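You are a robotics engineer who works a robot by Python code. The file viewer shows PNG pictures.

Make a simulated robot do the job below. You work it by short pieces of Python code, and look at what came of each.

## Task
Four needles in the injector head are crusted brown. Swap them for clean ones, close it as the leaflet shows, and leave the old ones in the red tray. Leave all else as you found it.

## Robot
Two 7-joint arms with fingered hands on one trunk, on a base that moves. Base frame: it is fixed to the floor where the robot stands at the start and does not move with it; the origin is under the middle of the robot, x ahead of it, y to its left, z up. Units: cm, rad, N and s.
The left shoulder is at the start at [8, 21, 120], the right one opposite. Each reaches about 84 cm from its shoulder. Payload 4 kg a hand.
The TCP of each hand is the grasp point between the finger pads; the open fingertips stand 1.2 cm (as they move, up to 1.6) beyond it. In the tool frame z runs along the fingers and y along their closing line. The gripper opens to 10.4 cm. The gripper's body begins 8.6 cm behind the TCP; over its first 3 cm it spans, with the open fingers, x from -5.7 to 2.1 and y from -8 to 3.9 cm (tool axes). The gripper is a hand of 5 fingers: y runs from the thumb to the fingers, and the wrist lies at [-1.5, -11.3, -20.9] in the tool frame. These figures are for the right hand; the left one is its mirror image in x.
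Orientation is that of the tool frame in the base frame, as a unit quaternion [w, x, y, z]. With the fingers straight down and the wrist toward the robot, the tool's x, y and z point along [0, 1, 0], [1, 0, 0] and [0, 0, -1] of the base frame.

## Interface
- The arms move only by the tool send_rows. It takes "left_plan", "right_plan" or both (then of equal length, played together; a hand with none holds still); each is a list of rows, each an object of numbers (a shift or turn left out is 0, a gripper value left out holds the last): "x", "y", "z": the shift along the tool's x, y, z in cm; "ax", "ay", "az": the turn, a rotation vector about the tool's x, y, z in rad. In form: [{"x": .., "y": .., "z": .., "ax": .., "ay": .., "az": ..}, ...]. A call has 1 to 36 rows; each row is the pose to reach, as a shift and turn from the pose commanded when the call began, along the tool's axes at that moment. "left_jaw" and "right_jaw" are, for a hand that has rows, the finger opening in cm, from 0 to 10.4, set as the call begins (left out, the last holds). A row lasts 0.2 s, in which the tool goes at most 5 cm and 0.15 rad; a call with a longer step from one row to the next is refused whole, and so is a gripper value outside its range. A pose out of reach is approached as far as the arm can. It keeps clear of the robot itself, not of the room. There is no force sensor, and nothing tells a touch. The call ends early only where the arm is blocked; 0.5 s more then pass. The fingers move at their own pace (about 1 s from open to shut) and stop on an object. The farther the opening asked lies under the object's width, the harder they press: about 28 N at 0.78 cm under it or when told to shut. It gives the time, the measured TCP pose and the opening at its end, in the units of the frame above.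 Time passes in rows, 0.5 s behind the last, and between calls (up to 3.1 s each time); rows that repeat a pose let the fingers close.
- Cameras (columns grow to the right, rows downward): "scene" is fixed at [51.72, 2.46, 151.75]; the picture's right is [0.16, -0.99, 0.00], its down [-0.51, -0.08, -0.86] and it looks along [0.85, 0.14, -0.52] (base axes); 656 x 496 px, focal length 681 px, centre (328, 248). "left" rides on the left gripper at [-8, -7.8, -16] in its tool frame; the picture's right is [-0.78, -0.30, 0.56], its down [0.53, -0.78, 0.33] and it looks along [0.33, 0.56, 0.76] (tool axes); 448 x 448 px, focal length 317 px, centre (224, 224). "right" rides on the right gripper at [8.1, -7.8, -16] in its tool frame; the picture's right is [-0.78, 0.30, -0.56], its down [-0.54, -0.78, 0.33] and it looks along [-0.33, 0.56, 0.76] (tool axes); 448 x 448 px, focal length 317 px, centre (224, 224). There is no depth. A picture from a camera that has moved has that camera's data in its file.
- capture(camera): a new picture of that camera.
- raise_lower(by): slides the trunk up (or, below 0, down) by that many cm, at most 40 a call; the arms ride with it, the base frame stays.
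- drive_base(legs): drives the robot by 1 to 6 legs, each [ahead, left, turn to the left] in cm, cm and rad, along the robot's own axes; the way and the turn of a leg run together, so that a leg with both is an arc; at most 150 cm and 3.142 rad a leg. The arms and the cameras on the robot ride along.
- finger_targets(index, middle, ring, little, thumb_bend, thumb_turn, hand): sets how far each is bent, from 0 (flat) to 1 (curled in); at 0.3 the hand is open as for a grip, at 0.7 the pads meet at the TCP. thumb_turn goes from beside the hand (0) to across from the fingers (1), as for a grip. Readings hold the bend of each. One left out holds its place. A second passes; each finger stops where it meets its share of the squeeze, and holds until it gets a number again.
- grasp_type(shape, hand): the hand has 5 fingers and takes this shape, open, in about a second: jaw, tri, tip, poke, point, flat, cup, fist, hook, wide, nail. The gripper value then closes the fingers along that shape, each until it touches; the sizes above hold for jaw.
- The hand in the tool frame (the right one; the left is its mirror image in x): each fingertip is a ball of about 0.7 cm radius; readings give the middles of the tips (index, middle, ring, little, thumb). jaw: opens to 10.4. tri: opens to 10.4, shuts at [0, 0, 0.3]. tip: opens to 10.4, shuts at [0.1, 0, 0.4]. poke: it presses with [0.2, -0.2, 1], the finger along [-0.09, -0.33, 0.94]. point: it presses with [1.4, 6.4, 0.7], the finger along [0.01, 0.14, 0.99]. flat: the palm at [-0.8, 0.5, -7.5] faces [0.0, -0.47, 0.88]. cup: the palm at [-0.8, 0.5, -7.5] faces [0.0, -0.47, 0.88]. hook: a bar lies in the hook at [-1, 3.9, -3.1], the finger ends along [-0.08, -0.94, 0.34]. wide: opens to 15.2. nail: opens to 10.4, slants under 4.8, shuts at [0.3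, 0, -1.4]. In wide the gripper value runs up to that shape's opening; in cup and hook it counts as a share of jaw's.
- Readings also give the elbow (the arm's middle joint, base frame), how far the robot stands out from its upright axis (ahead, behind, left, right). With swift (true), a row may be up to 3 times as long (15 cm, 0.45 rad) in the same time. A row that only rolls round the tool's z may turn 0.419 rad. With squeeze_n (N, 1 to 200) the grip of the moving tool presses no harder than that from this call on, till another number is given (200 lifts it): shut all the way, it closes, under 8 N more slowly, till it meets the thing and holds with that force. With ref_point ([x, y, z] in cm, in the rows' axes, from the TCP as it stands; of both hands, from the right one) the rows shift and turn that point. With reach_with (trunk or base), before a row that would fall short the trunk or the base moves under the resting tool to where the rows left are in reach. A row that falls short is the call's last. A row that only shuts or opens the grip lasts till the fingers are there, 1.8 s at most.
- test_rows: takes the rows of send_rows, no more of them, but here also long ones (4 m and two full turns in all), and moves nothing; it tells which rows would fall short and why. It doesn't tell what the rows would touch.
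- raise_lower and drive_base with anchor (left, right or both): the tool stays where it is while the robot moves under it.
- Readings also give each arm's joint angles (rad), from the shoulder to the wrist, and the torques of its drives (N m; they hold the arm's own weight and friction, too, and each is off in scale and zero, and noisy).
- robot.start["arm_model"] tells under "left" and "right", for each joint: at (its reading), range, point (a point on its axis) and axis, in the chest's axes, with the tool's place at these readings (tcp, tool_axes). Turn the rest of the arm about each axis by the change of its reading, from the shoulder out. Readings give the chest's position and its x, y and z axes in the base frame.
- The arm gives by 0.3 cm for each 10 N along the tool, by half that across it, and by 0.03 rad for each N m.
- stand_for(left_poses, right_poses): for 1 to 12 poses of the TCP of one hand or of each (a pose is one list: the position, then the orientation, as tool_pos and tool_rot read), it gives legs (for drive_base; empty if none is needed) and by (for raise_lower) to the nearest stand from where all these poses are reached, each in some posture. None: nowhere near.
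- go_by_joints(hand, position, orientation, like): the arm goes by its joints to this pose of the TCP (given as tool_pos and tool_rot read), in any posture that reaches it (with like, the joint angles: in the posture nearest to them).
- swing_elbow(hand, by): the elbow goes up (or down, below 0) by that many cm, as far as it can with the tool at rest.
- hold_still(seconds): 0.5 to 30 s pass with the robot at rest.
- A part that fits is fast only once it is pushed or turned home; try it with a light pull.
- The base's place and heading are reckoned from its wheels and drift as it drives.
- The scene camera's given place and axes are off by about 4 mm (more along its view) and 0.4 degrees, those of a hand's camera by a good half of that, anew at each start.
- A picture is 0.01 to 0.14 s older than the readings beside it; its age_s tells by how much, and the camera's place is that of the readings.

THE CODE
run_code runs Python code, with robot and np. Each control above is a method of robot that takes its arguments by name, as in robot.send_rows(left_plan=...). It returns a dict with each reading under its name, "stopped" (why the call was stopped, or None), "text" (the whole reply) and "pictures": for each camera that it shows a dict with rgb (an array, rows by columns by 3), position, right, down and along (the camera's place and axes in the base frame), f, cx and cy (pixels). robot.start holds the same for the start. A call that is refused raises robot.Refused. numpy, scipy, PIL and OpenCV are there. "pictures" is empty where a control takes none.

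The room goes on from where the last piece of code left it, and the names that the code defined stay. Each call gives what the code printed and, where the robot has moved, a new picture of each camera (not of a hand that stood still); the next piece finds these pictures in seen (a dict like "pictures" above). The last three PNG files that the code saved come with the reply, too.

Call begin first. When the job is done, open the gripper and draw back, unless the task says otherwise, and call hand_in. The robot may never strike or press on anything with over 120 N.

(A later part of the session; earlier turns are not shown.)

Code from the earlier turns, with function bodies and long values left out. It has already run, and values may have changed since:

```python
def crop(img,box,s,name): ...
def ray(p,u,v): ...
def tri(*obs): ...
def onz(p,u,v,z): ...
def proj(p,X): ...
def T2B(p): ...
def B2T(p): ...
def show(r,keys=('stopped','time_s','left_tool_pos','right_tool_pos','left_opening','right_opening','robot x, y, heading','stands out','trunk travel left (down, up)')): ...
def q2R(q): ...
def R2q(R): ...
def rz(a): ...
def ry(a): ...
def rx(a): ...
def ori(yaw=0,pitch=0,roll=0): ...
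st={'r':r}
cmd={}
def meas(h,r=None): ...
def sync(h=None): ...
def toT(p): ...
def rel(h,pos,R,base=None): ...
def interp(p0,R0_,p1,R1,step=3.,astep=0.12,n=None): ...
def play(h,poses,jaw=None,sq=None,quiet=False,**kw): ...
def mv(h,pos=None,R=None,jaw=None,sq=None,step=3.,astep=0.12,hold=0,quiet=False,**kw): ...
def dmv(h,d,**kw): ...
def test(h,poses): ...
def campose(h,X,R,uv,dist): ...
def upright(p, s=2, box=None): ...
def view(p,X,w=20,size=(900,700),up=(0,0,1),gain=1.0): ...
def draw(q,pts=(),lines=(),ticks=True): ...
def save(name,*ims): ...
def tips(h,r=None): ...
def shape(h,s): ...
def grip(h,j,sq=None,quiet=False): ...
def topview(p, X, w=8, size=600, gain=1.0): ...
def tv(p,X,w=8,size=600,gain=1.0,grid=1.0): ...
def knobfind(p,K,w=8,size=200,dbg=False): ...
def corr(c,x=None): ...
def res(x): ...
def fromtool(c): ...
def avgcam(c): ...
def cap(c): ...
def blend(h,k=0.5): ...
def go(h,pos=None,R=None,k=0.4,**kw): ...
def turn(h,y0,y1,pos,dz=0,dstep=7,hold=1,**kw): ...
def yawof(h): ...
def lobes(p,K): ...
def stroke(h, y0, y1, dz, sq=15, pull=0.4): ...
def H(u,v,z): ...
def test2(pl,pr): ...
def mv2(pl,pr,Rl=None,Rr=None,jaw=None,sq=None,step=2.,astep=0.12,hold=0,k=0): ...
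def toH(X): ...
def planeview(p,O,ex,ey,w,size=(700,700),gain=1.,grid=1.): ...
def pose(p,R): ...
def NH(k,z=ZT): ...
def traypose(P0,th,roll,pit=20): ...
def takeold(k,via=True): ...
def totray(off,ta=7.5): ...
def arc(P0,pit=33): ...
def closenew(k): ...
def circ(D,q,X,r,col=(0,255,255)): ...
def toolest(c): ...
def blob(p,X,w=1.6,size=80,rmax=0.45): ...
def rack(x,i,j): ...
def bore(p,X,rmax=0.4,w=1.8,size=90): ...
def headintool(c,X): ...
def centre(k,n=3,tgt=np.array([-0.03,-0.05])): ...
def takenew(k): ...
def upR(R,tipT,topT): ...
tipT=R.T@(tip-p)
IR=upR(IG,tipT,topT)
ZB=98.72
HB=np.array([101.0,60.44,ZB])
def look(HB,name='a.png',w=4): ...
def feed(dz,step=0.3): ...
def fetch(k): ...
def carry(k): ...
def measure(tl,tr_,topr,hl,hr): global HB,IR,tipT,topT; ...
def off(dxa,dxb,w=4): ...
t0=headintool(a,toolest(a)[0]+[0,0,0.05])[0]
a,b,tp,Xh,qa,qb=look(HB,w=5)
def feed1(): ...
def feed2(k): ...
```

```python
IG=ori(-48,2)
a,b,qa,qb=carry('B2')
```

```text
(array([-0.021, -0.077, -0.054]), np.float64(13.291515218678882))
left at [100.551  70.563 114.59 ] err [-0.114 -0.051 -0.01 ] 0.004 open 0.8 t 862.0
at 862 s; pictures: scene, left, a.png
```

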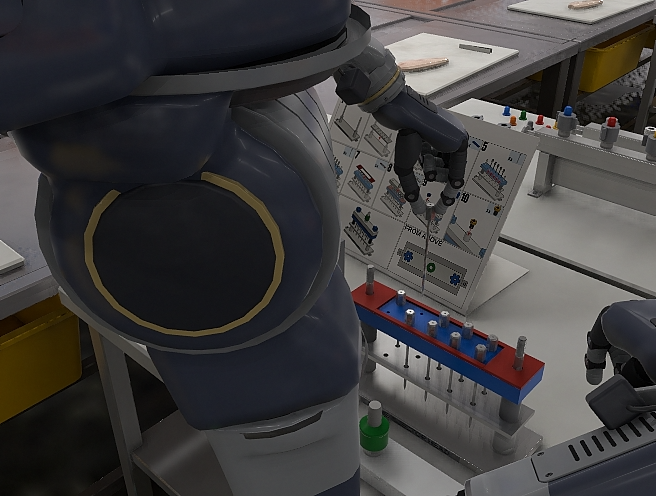

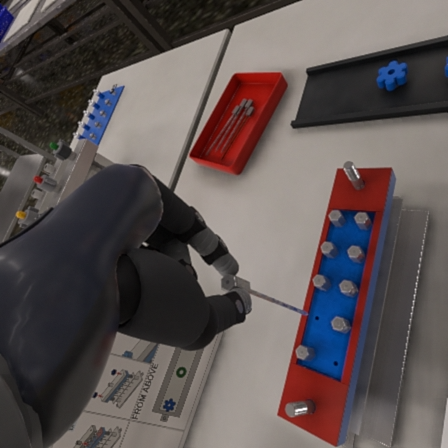

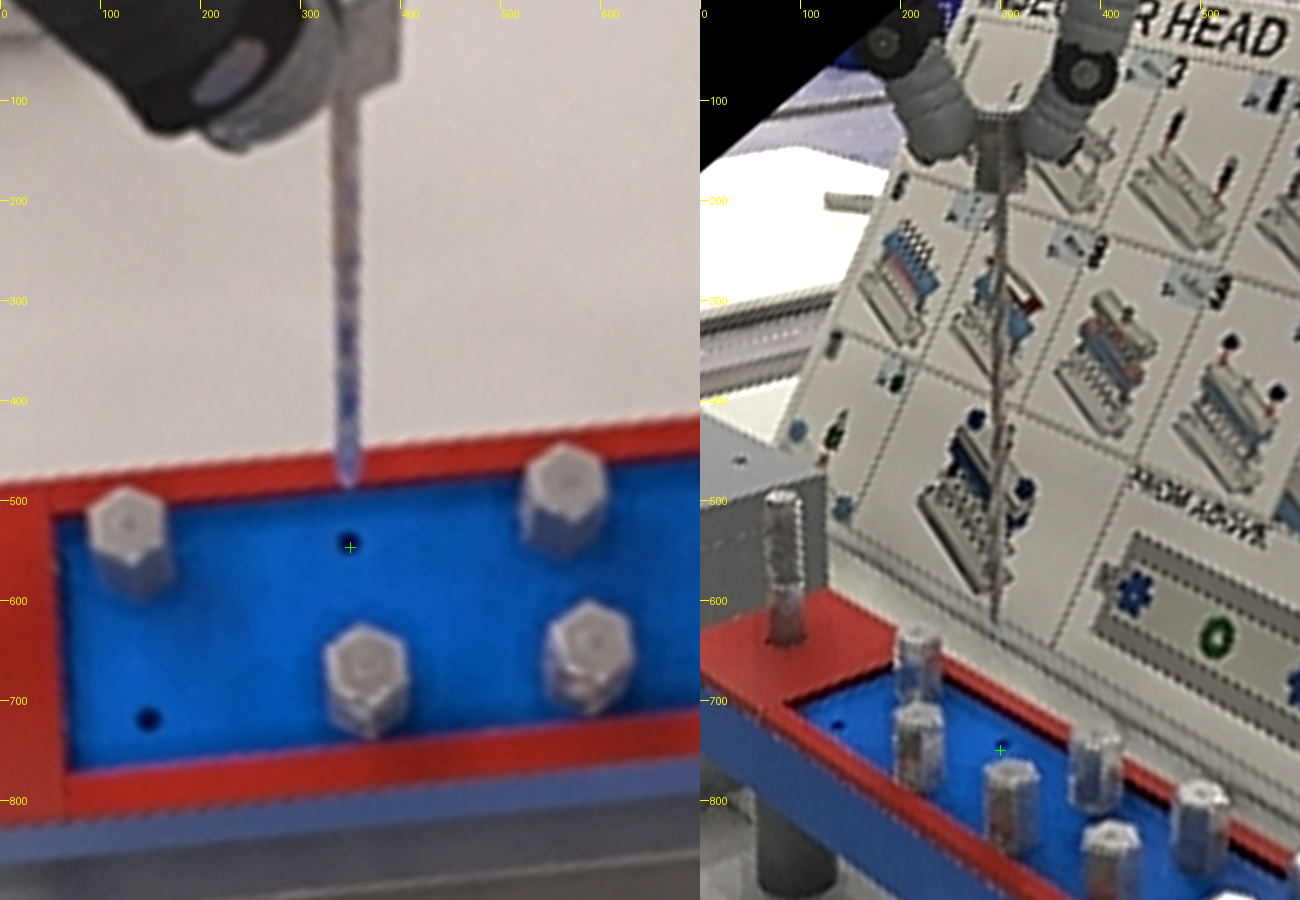

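```python
measure((348,490),(294,637),(299,114),(348,543),(302,745))
go('left',HB+[0,0,2.2]-IR@tipT,IR,step=0.7,astep=0.02,k=0.3)
go('left',HB+[0,0,0.6]-IR@tipT,IR,step=0.3,astep=0.02,hold=4,k=0.2)
a,b,tp,Xh,qa,qb=look(HB)
```

```text
hole [100.719  70.634  98.832] [0.02, 0.02] tip [100.436  70.642 101.896] [0.05, 0.05] top [100.682  70.664 114.565] [0.01, 0.01] len 12.671677744741624 lean [ -0.246  -0.022 -12.669]
[-0.075 -0.596 12.676] [0.09  0.028 0.021]
HB [100.803  70.713  98.72 ]
left at [100.744  70.742 113.62 ] err [0.027 0.067 0.01 ] 0.003 open 0.8 t 862.8
left at [100.623  70.527 112.07 ] err [-0.094 -0.147  0.06 ] 0.003 open 0.8 t 864.9
tip(own) [100.691  70.567  99.461] hole own [100.846  70.555  98.72 ] hole right [100.911  70.828  98.72 ] tip-hole [-0.155  0.012  0.741]
at 865 s; pictures: scene, left, a.png
```

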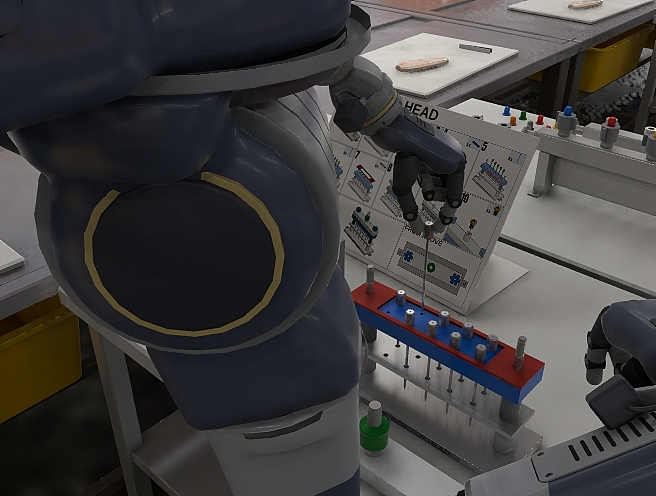

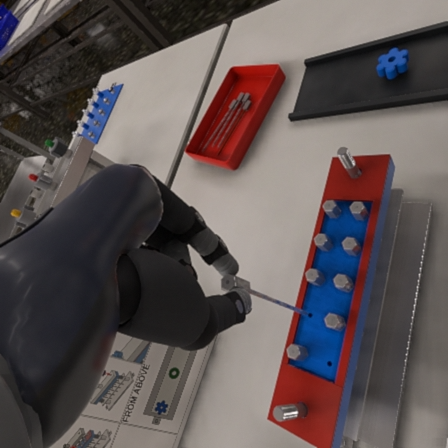

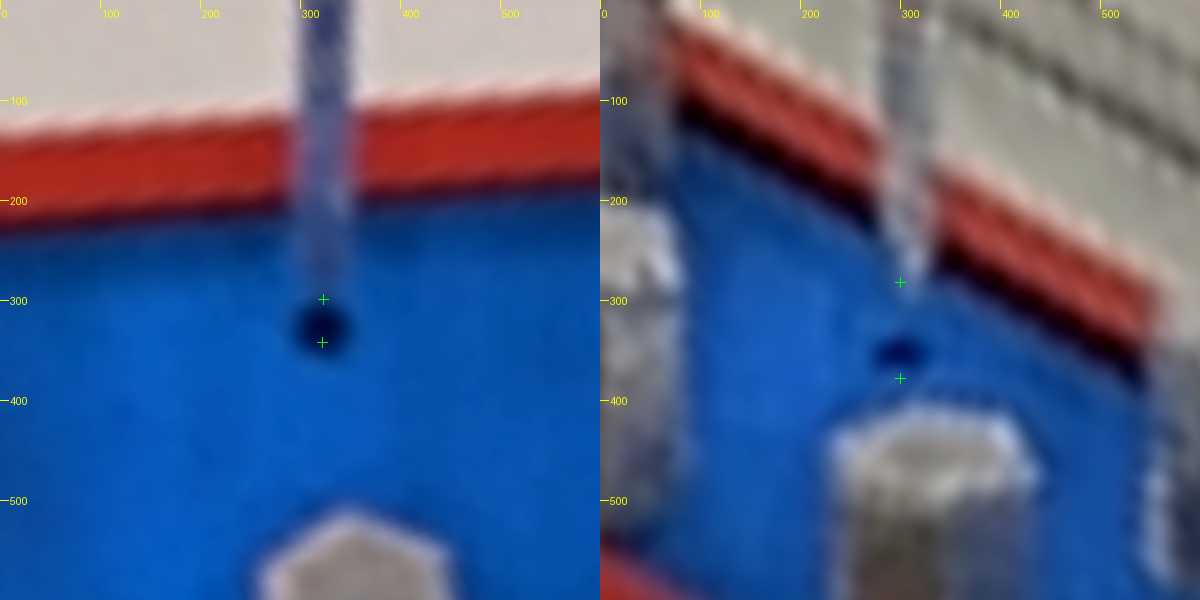

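```python
t0=headintool(a,toolest(a)[0]+[0,0,0.05])[0];print(t0)
dmv('left',[-0.05,0,-0.15],hold=2,quiet=True)
dmv('left',[0,0,-1.0],step=0.12,hold=2)
a,b,tp,Xh,qa,qb=look(HB,w=5);print(headintool(a,toolest(a)[0]+[0,0,0.05])[::2])
```

```text
[ 0.057 -0.001 -0.049]
left at [100.61   70.796 110.97 ] err [-0.038  0.151  0.098] 0.003 open 0.8 t 868.0
tip(own) [100.61   70.787  98.298] hole own None hole right None tip-hole None
(array([ 0.057, -0.001, -0.049]), np.float64(18.583339184456925))
at 868 s; pictures: scene, left, a.png
```

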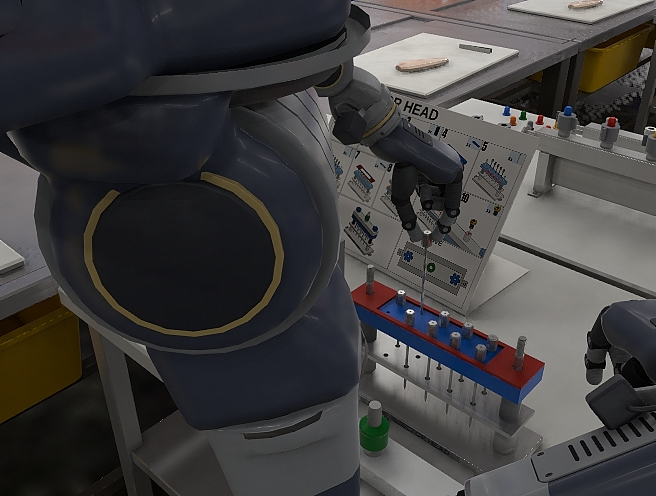

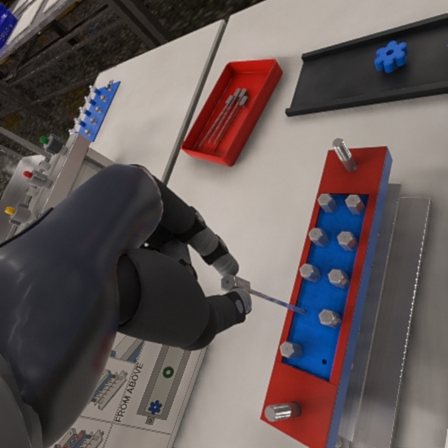

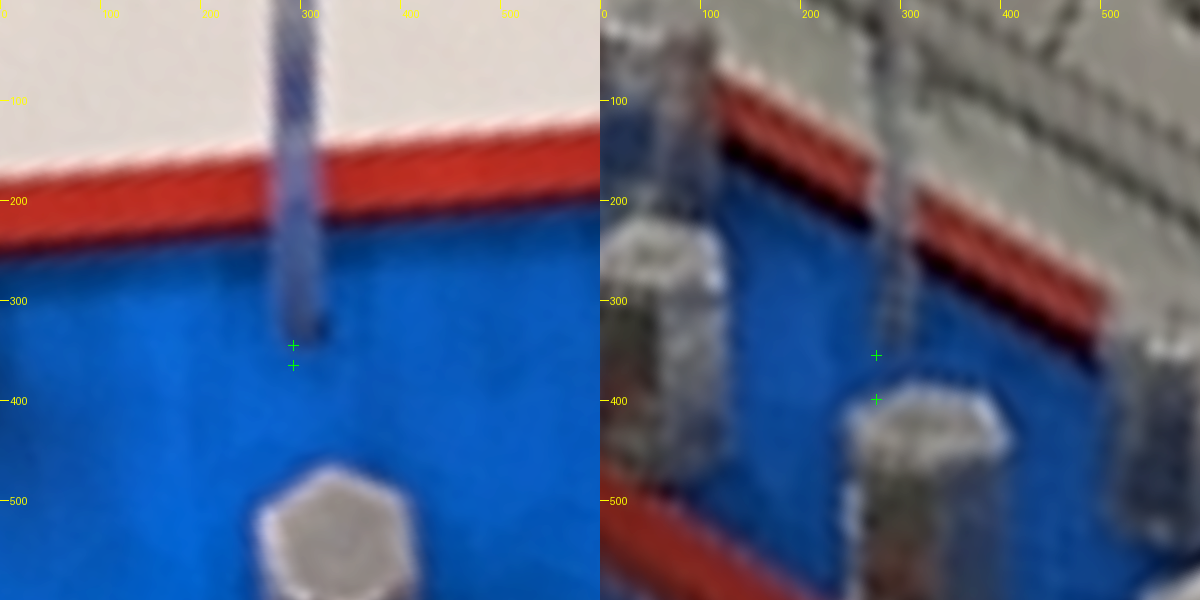

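```python
dmv('left',[0.06,-0.07,0],quiet=True);HB=np.array([100.75,70.62,ZB])
feed1()
```

```text
left at [100.608  70.638 108.37 ] err [-0.1    0.063 -0.002] 0.003 open 0.8 t 871.0
  head in tool (array([ 0.057, -0.001, -0.049]), np.float64(18.684448242227045))
left at [100.525  70.691 105.06 ] err [-0.183  0.116 -0.04 ] 0.003 open 0.8 t 873.4
  head in tool (array([ 0.07 , -0.016, -0.05 ]), np.float64(16.545221435675202))
at 873 s; pictures: scene, left, a.png
```

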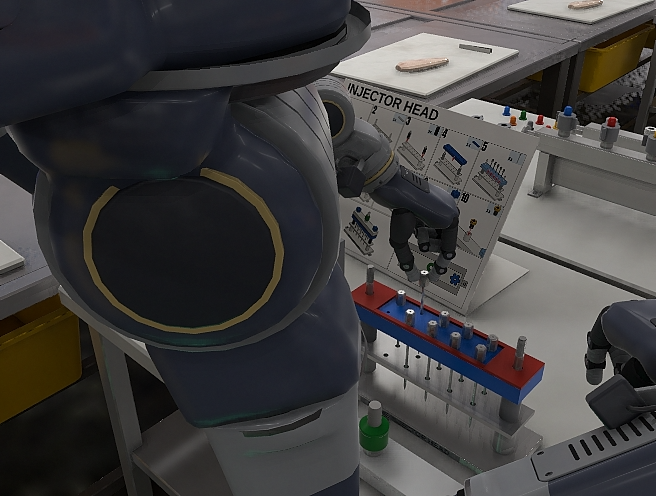

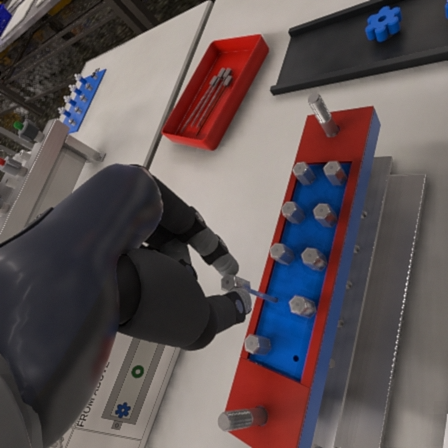

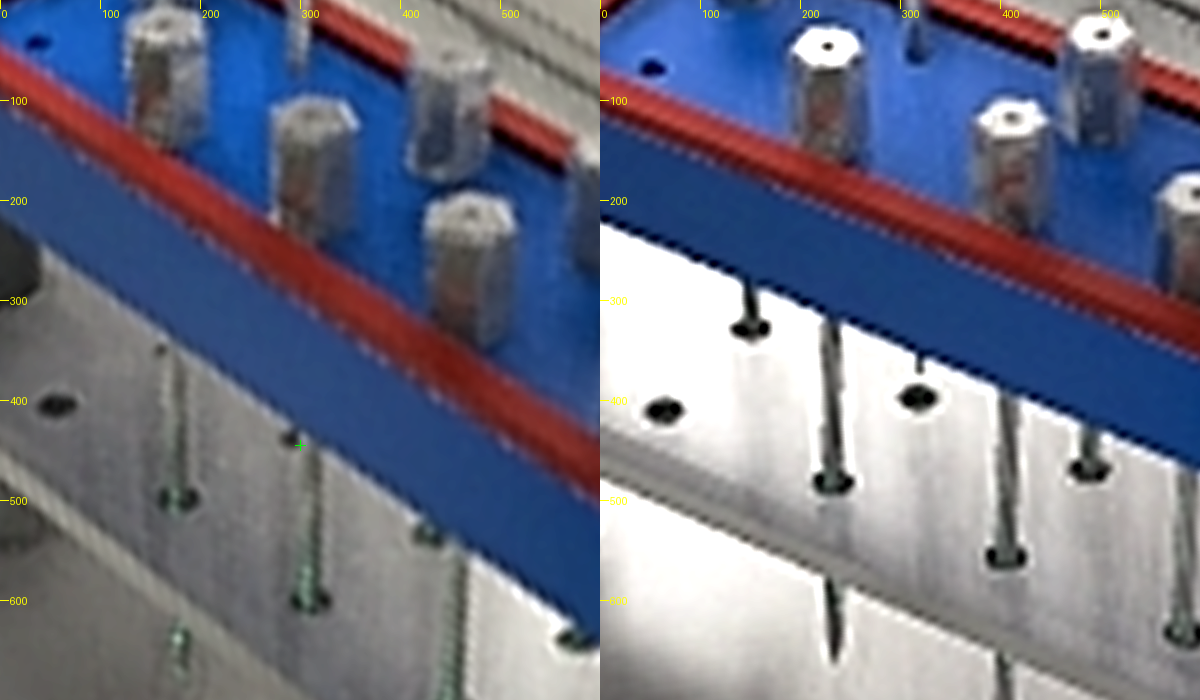

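```python
dmv('left',[0.08,-0.03,0],quiet=True)
if feed2('B2'): fetch('F1')
```

```text
left at [100.725  70.645 103.7  ] err [-0.063  0.1    0.   ] 0.003 open 0.8 t 875.9
  head in tool (array([ 0.057, -0.001, -0.049]), np.float64(16.27449384728878))
left at [100.611  70.652 100.7  ] err [-0.177  0.107  0.15 ] 0.003 open 0.8 t 878.4
  head in tool (array([ 0.085, -0.002, -0.049]), np.float64(17.498301025057494))
left at [100.628  70.663 100.73 ] err [-0.16   0.118  0.18 ] 0.003 open 1.97 t 879.9
left at [100.67   70.619 109.3  ] err [-0.118  0.074  0.05 ] 0.005 open 1.97 t 882.9
left at [103.315 111.334  98.7  ] err [-0.007 -0.009  0.025] 0.005 open 2.12 t 890.8
 head in tool [ 0.042 -0.014 -0.097] world off [0.02 0.06 0.  ] 18.6
 head in tool [-0.063 -0.085 -0.108] world off [0.02 0.06 0.  ] 17.1
left at [103.484 111.388  98.68 ] err [ 0.11   0.01  -0.002] 0.004 open 1.0 t 892.7
[[-0.17  1.1   0.43]
 [-0.05 -1.14  0.28]]
(array([-0.137,  0.081, -0.104]), np.float64(14.945128459103671))
left at [103.485 111.352  99.23 ] err [ 0.11  -0.026  0.048] 0.004 open 0.96 t 893.7
(array([-0.104,  0.105, -0.044]), np.float64(14.865290479205607))
left at [103.279 111.442 100.1  ] err [-0.095  0.064 -0.082] 0.002 open 0.96 t 895.0
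(array([-0.113,  0.087, -0.045]), np.float64(15.192963404519013))
at 895 s; pictures: scene, left, a.png, b.png
```

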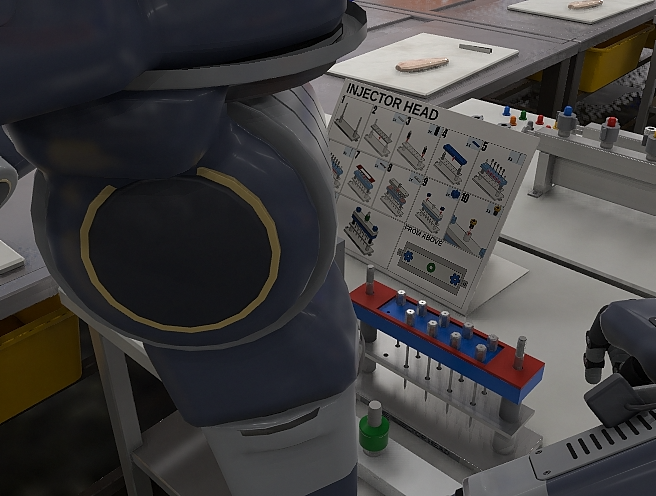

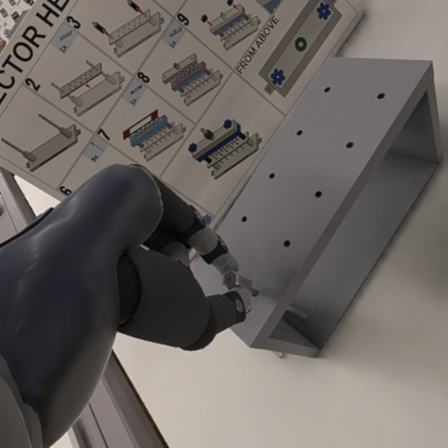

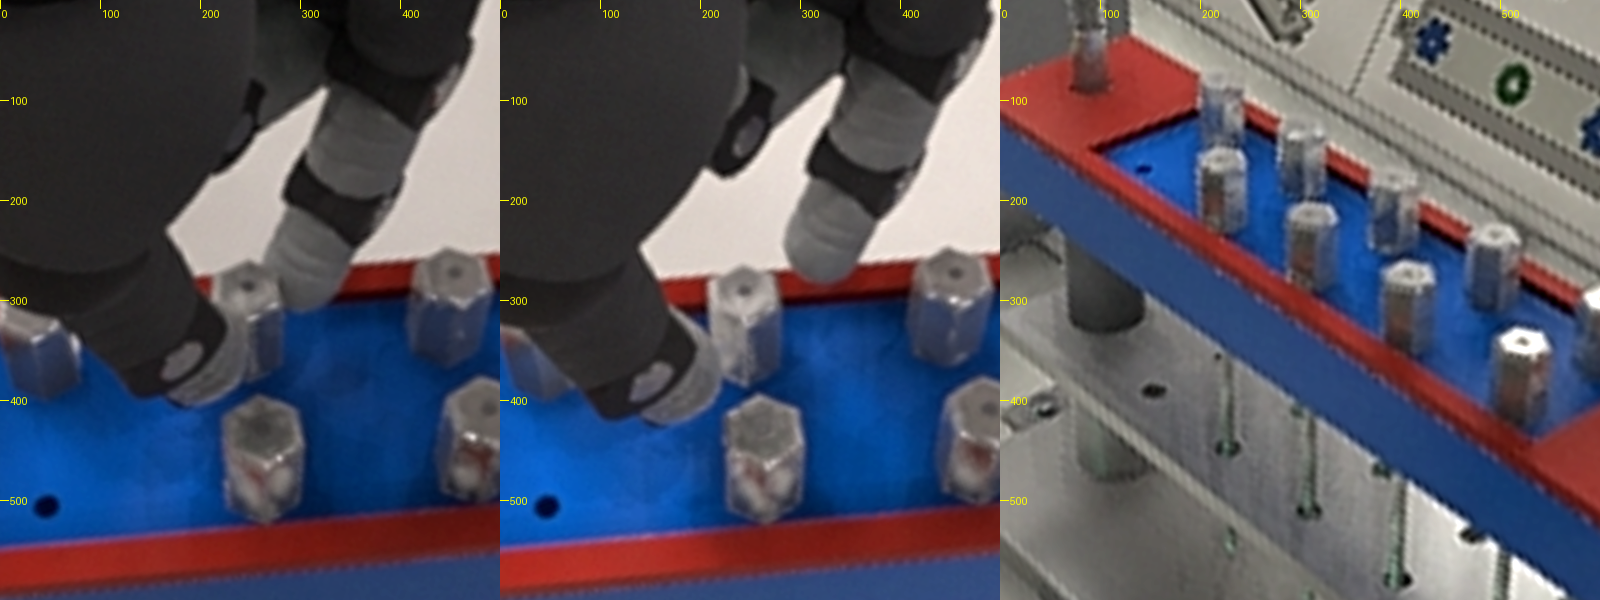

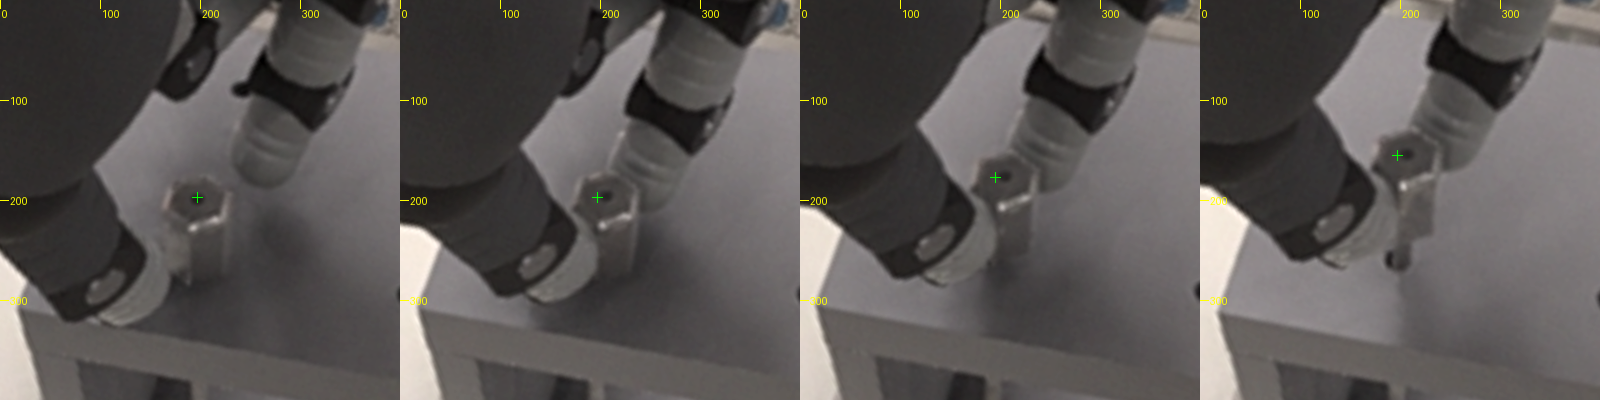

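```python
IG=ori(-48,2.5)
a,b,qa,qb=carry('F1')
```

```text
(array([-0.121,  0.115, -0.044]), np.float64(16.855369641949945))
left at [ 97.962  74.003 114.57 ] err [-0.026  0.049 -0.03 ] 0.006 open 0.79 t 906.7
at 907 s; pictures: scene, left, a.png
```

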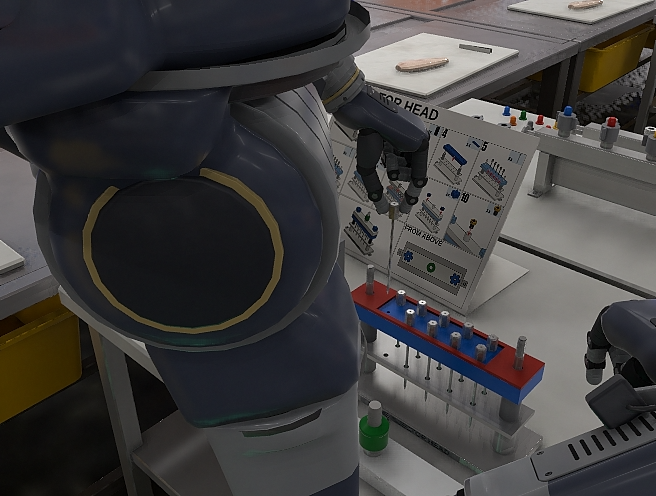

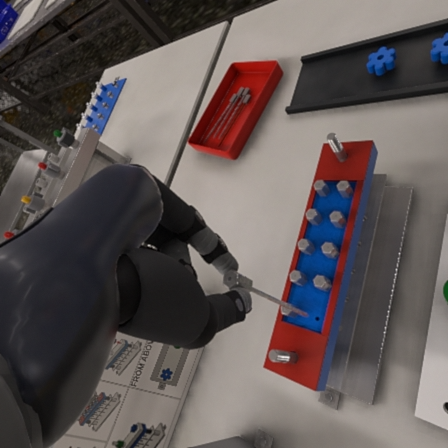

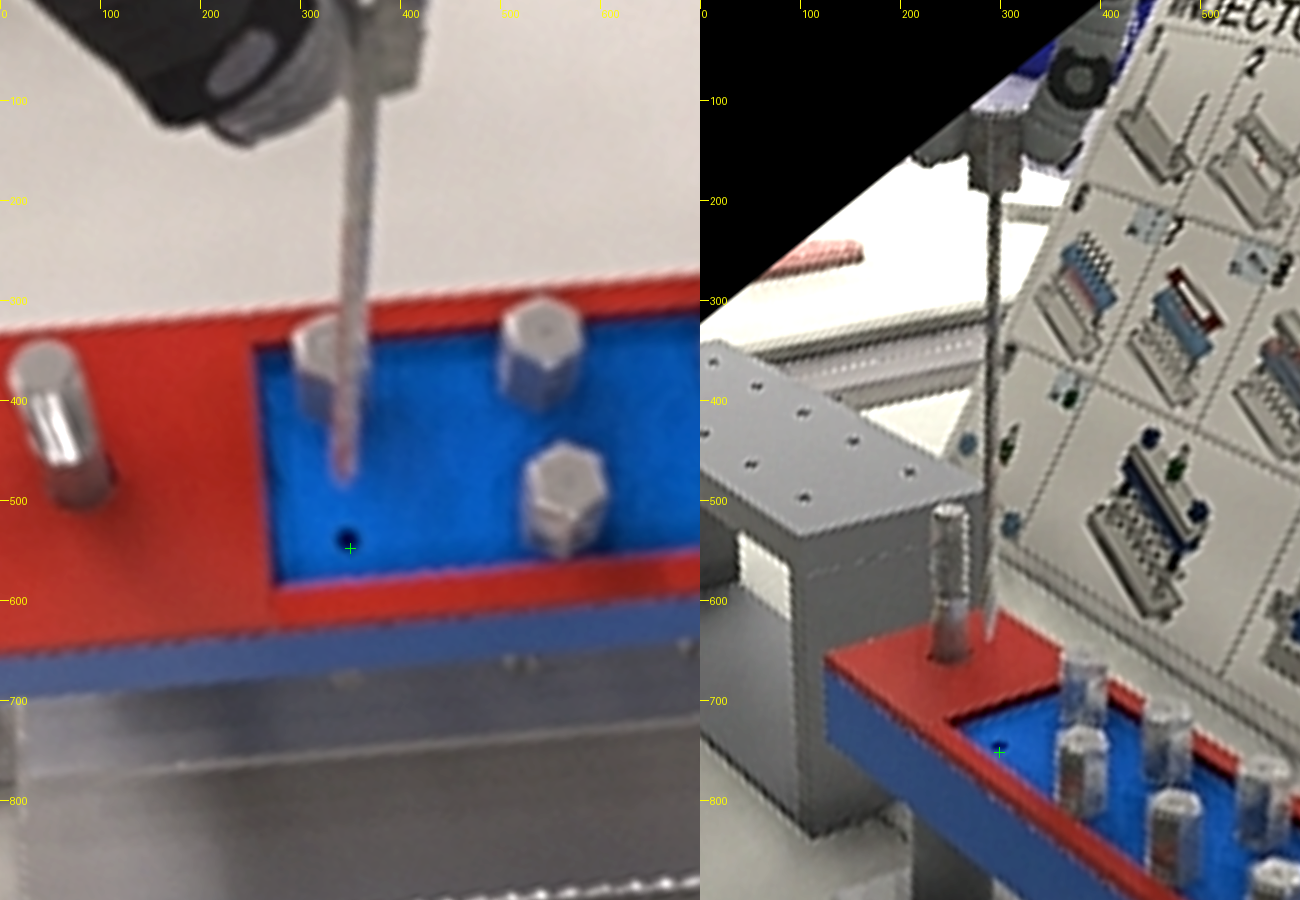

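```python
measure((343,487),(289,642),(296,113),(347,539),(300,747))
go('left',HB+[0,0,2.2]-IR@tipT,IR,step=0.7,astep=0.02,k=0.3)
go('left',HB+[0,0,0.6]-IR@tipT,IR,step=0.3,astep=0.02,hold=4,k=0.2)
a,b,tp,Xh,qa,qb=look(HB)
```

```text
hole [98.066 74.008 98.838] [0.04, 0.04] tip [ 97.783  74.08  101.769] [0.03, 0.03] top [ 97.808  73.774 114.661] [0.04, 0.04] len 12.895468068889654 lean [ -0.025   0.306 -12.892]
[-0.044 -0.748 12.775] [-0.199  0.039 -0.095]
HB [98.141 74.084 98.72 ]
left at [ 98.293  74.263 113.76 ] err [0.027 0.021 0.044] 0.004 open 0.79 t 907.5
left at [ 98.383  74.131 112.05 ] err [ 0.117 -0.111 -0.066] 0.004 open 0.78 t 909.7
tip(own) [98.099 73.901 99.286] hole own [98.105 73.983 98.72 ] hole right [98.092 74.255 98.72 ] tip-hole [-0.006 -0.082  0.566]
at 910 s; pictures: scene, left, a.png
```

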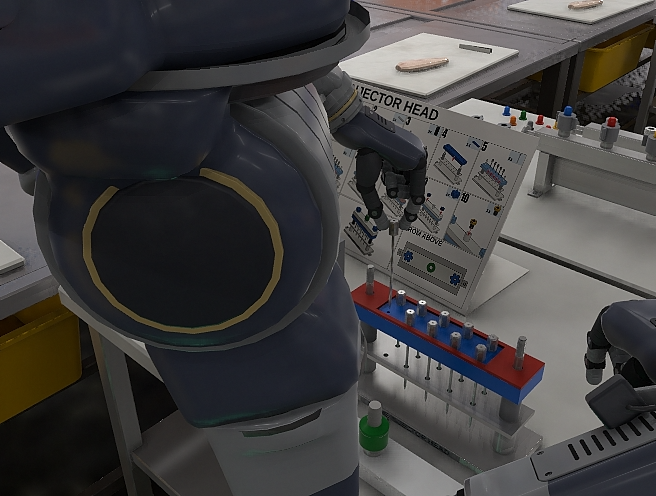

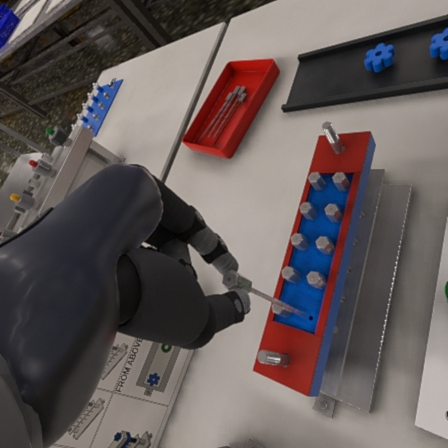

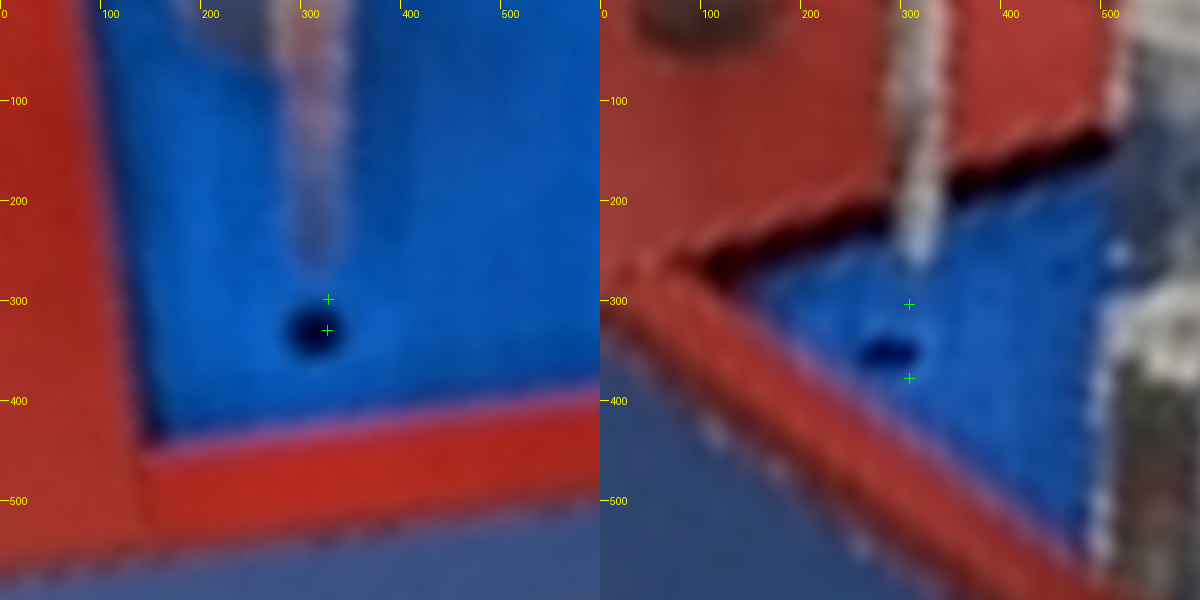

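```python
d=off(0,29)
dmv('left',-0.85*d+[0,0,-0.25],step=0.1,hold=4)
a,b,tp,Xh,qa,qb=look(HB)
```

```text
tip off [ 0.214 -0.025]
left at [ 98.074  74.212 111.83 ] err [-0.033 -0.029 -0.023] 0.003 open 0.78 t 911.4
tip(own) [97.909 74.022 99.034] hole own [98.112 74.004 98.72 ] hole right [98.079 74.277 98.72 ] tip-hole [-0.203  0.018  0.314]
at 911 s; pictures: scene, a.png
```

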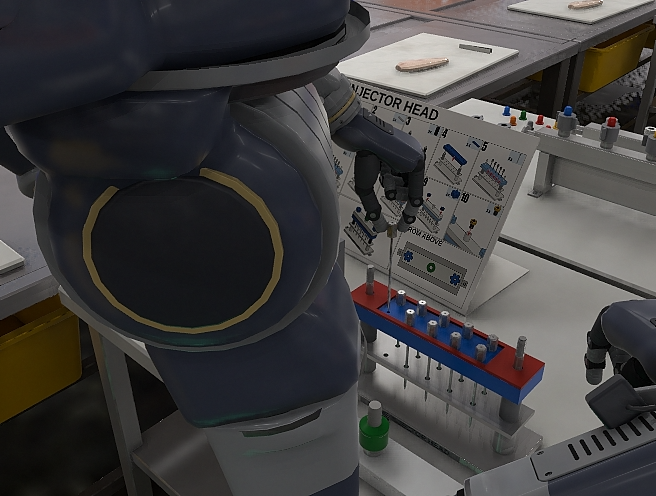

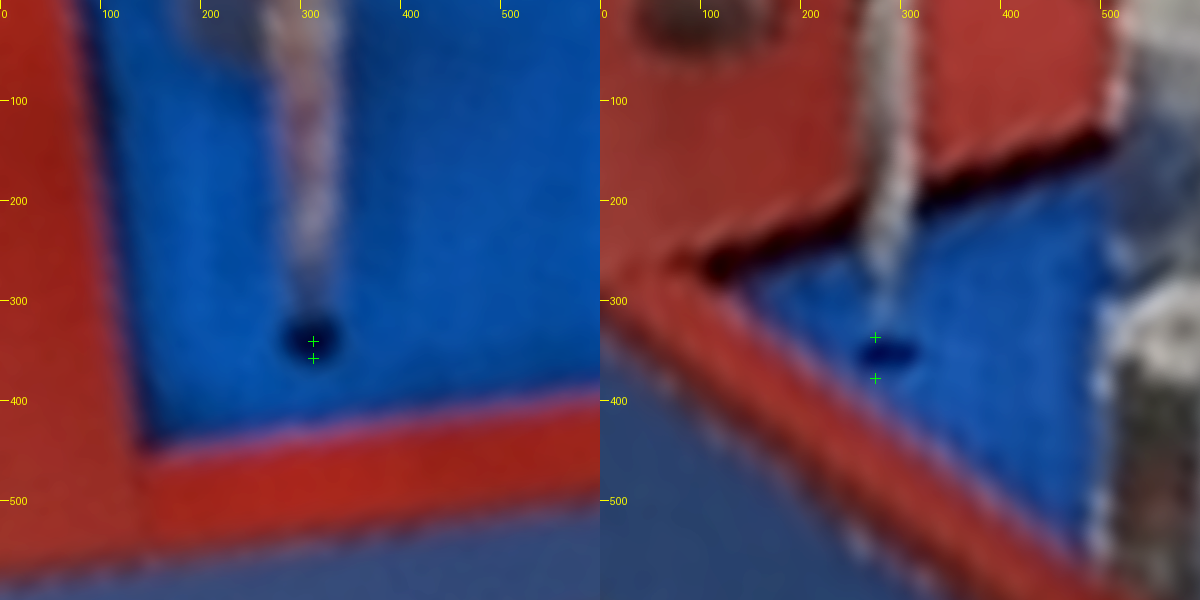

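```python
t0=headintool(a,toolest(a)[0]+[0,0,0.05])[0];print(t0)
dmv('left',[0.02,0,-1.0],step=0.12,hold=2)
a,b,tp,Xh,qa,qb=look(HB,w=5);print(headintool(a,toolest(a)[0]+[0,0,0.05]))
```

```text
[-0.124  0.08  -0.043]
left at [ 98.146  74.213 110.81 ] err [ 0.019 -0.029 -0.043] 0.003 open 0.99 t 913.8
tip(own) [97.895 73.973 98.   ] hole own None hole right None tip-hole None
(array([-0.207,  0.113, -0.04 ]), array([ 97.968,  73.953, 110.845]), np.float64(18.02118690955363))
at 914 s; pictures: scene, left, a.png
```

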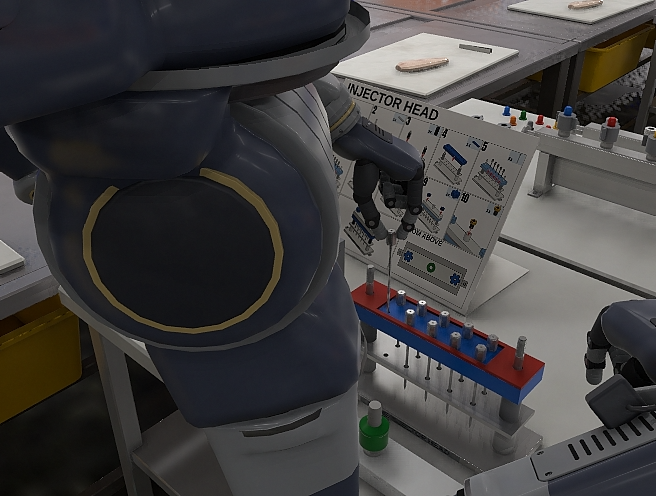

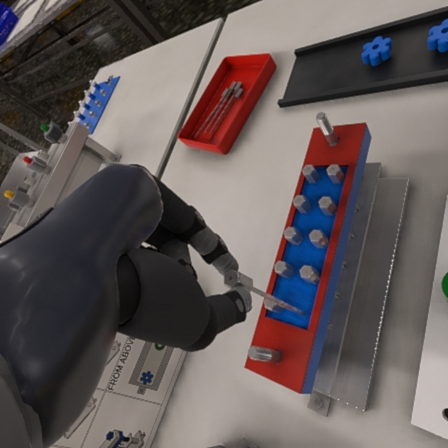

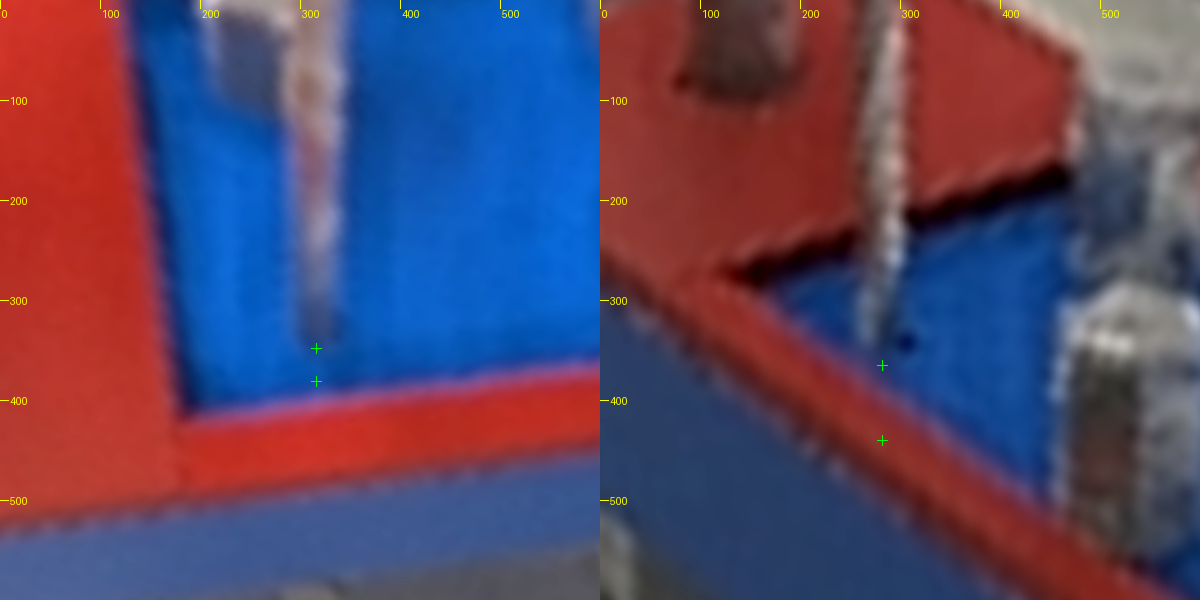

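```python
dmv('left',[0.1,0.02,0],quiet=True);HB=np.array([98.07,73.99,ZB])
a=feed(1.0,0.2);t=headintool(a,toolest(a)[0]+[0,0,0.05])[0]
if abs(t[0])<0.28: feed1()
t0=t
```

```text
left at [ 98.299  74.147 109.82 ] err [ 0.072 -0.114 -0.033] 0.004 open 1.01 t 915.5
  head in tool (array([-0.222,  0.1  , -0.04 ]), np.float64(16.28031401702163))
left at [ 98.174  74.171 107.41 ] err [-0.053 -0.09   0.057] 0.003 open 0.67 t 917.6
  head in tool (array([-0.242,  0.001, -0.046]), np.float64(15.446982352332874))
left at [ 98.144  74.09  105.06 ] err [-0.083 -0.171 -0.04 ] 0.005 open 0.63 t 919.5
  head in tool (array([-0.283,  0.018, -0.044]), np.float64(16.428705631355353))
at 920 s; pictures: scene, left, a.png
```

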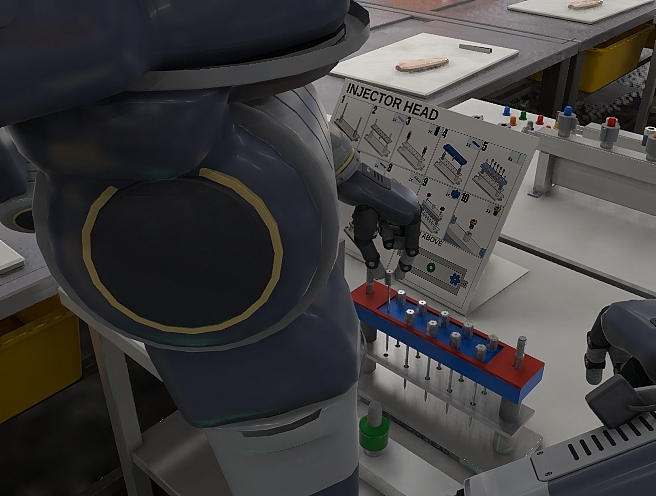

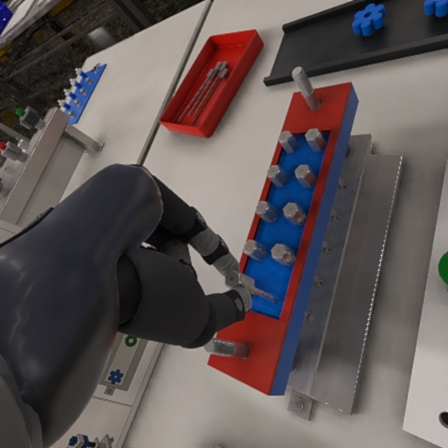

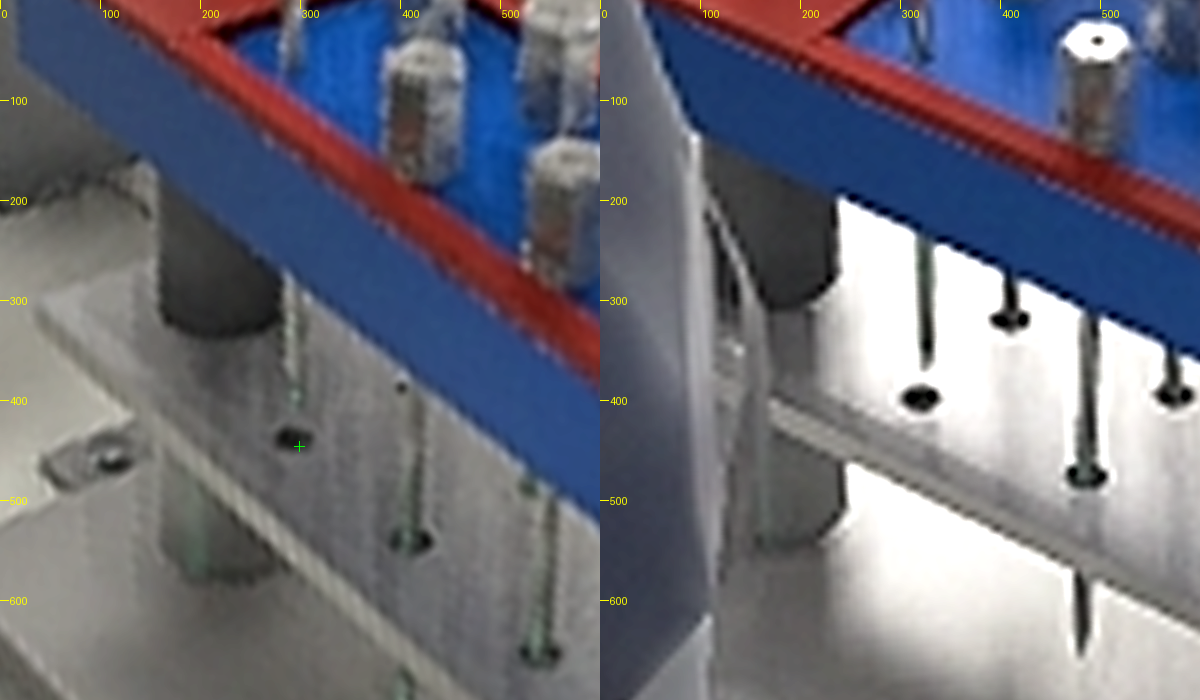

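```python
t0=np.array([-0.29,0.02,0]);dmv('left',[0.08,0.02,0],quiet=True)
print(feed2('F1'))
```

```text
left at [ 98.26   74.241 103.76 ] err [-0.047 -0.04   0.06 ] 0.004 open 0.63 t 921.7
  head in tool (array([-0.268,  0.031, -0.044]), np.float64(16.52463667901949))
left at [ 98.252  74.127 100.6  ] err [-0.055 -0.154  0.05 ] 0.003 open 0.8 t 925.3
  head in tool (array([-0.283,  0.017, -0.044]), np.float64(44.0611942920992))
left at [ 98.294  74.119 100.61 ] err [-0.013 -0.162  0.06 ] 0.003 open 2.05 t 926.6
left at [ 98.307  74.261 109.34 ] err [-0.    -0.021  0.09 ] 0.003 open 1.84 t 929.4
True
at 929 s; pictures: scene, left, a.png
```

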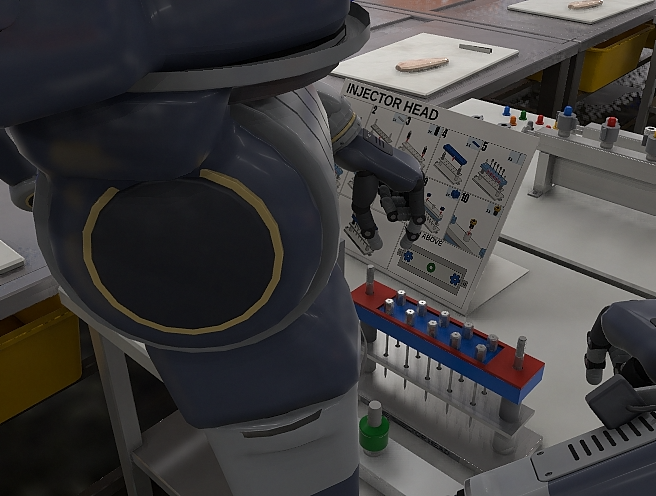

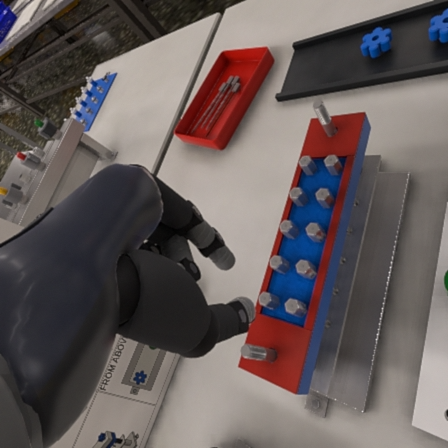

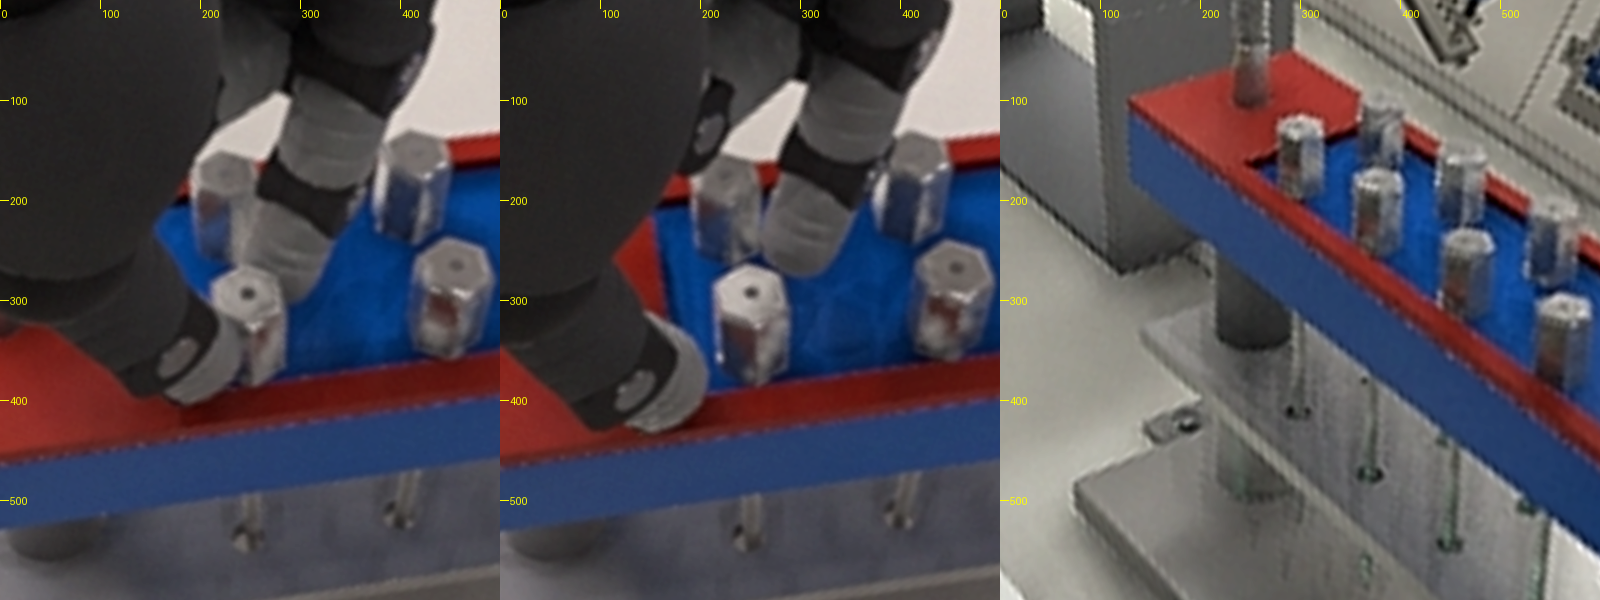

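```python
go('left',[94,88,114],ori(-30,5),quiet=True)
R=ori(25,45);p=campose('right',H(0,0,94),R,(130,190),30)
go('right',p+[-2,-3,12],R,step=2.5,astep=0.09,quiet=True)
go('right',p+[-1,-1,0.5],R,step=2,hold=2);print(B2T(st['r']['right_elbow']),st['r']['right_joint angles'])
b=cap('right');low2=b
save('a.png',draw(view(b,H(0,0,94.5),22,(1300,1000),gain=1.6)))
save('b.png',draw(view(b,H(0,0,99.8),19,(1500,300),gain=1.5)))
```

```text
right at [89.983 54.871 95.65 ] err [-0.072 -0.044 -0.001] 0.005 open 1.92 t 935.4
[ 46.159  59.351 112.39 ] [0.817, -0.365, -0.19, 1.518, 1.585, -1.018, -1.962]
at 935 s; pictures: scene, right, left, a.png, b.png
```

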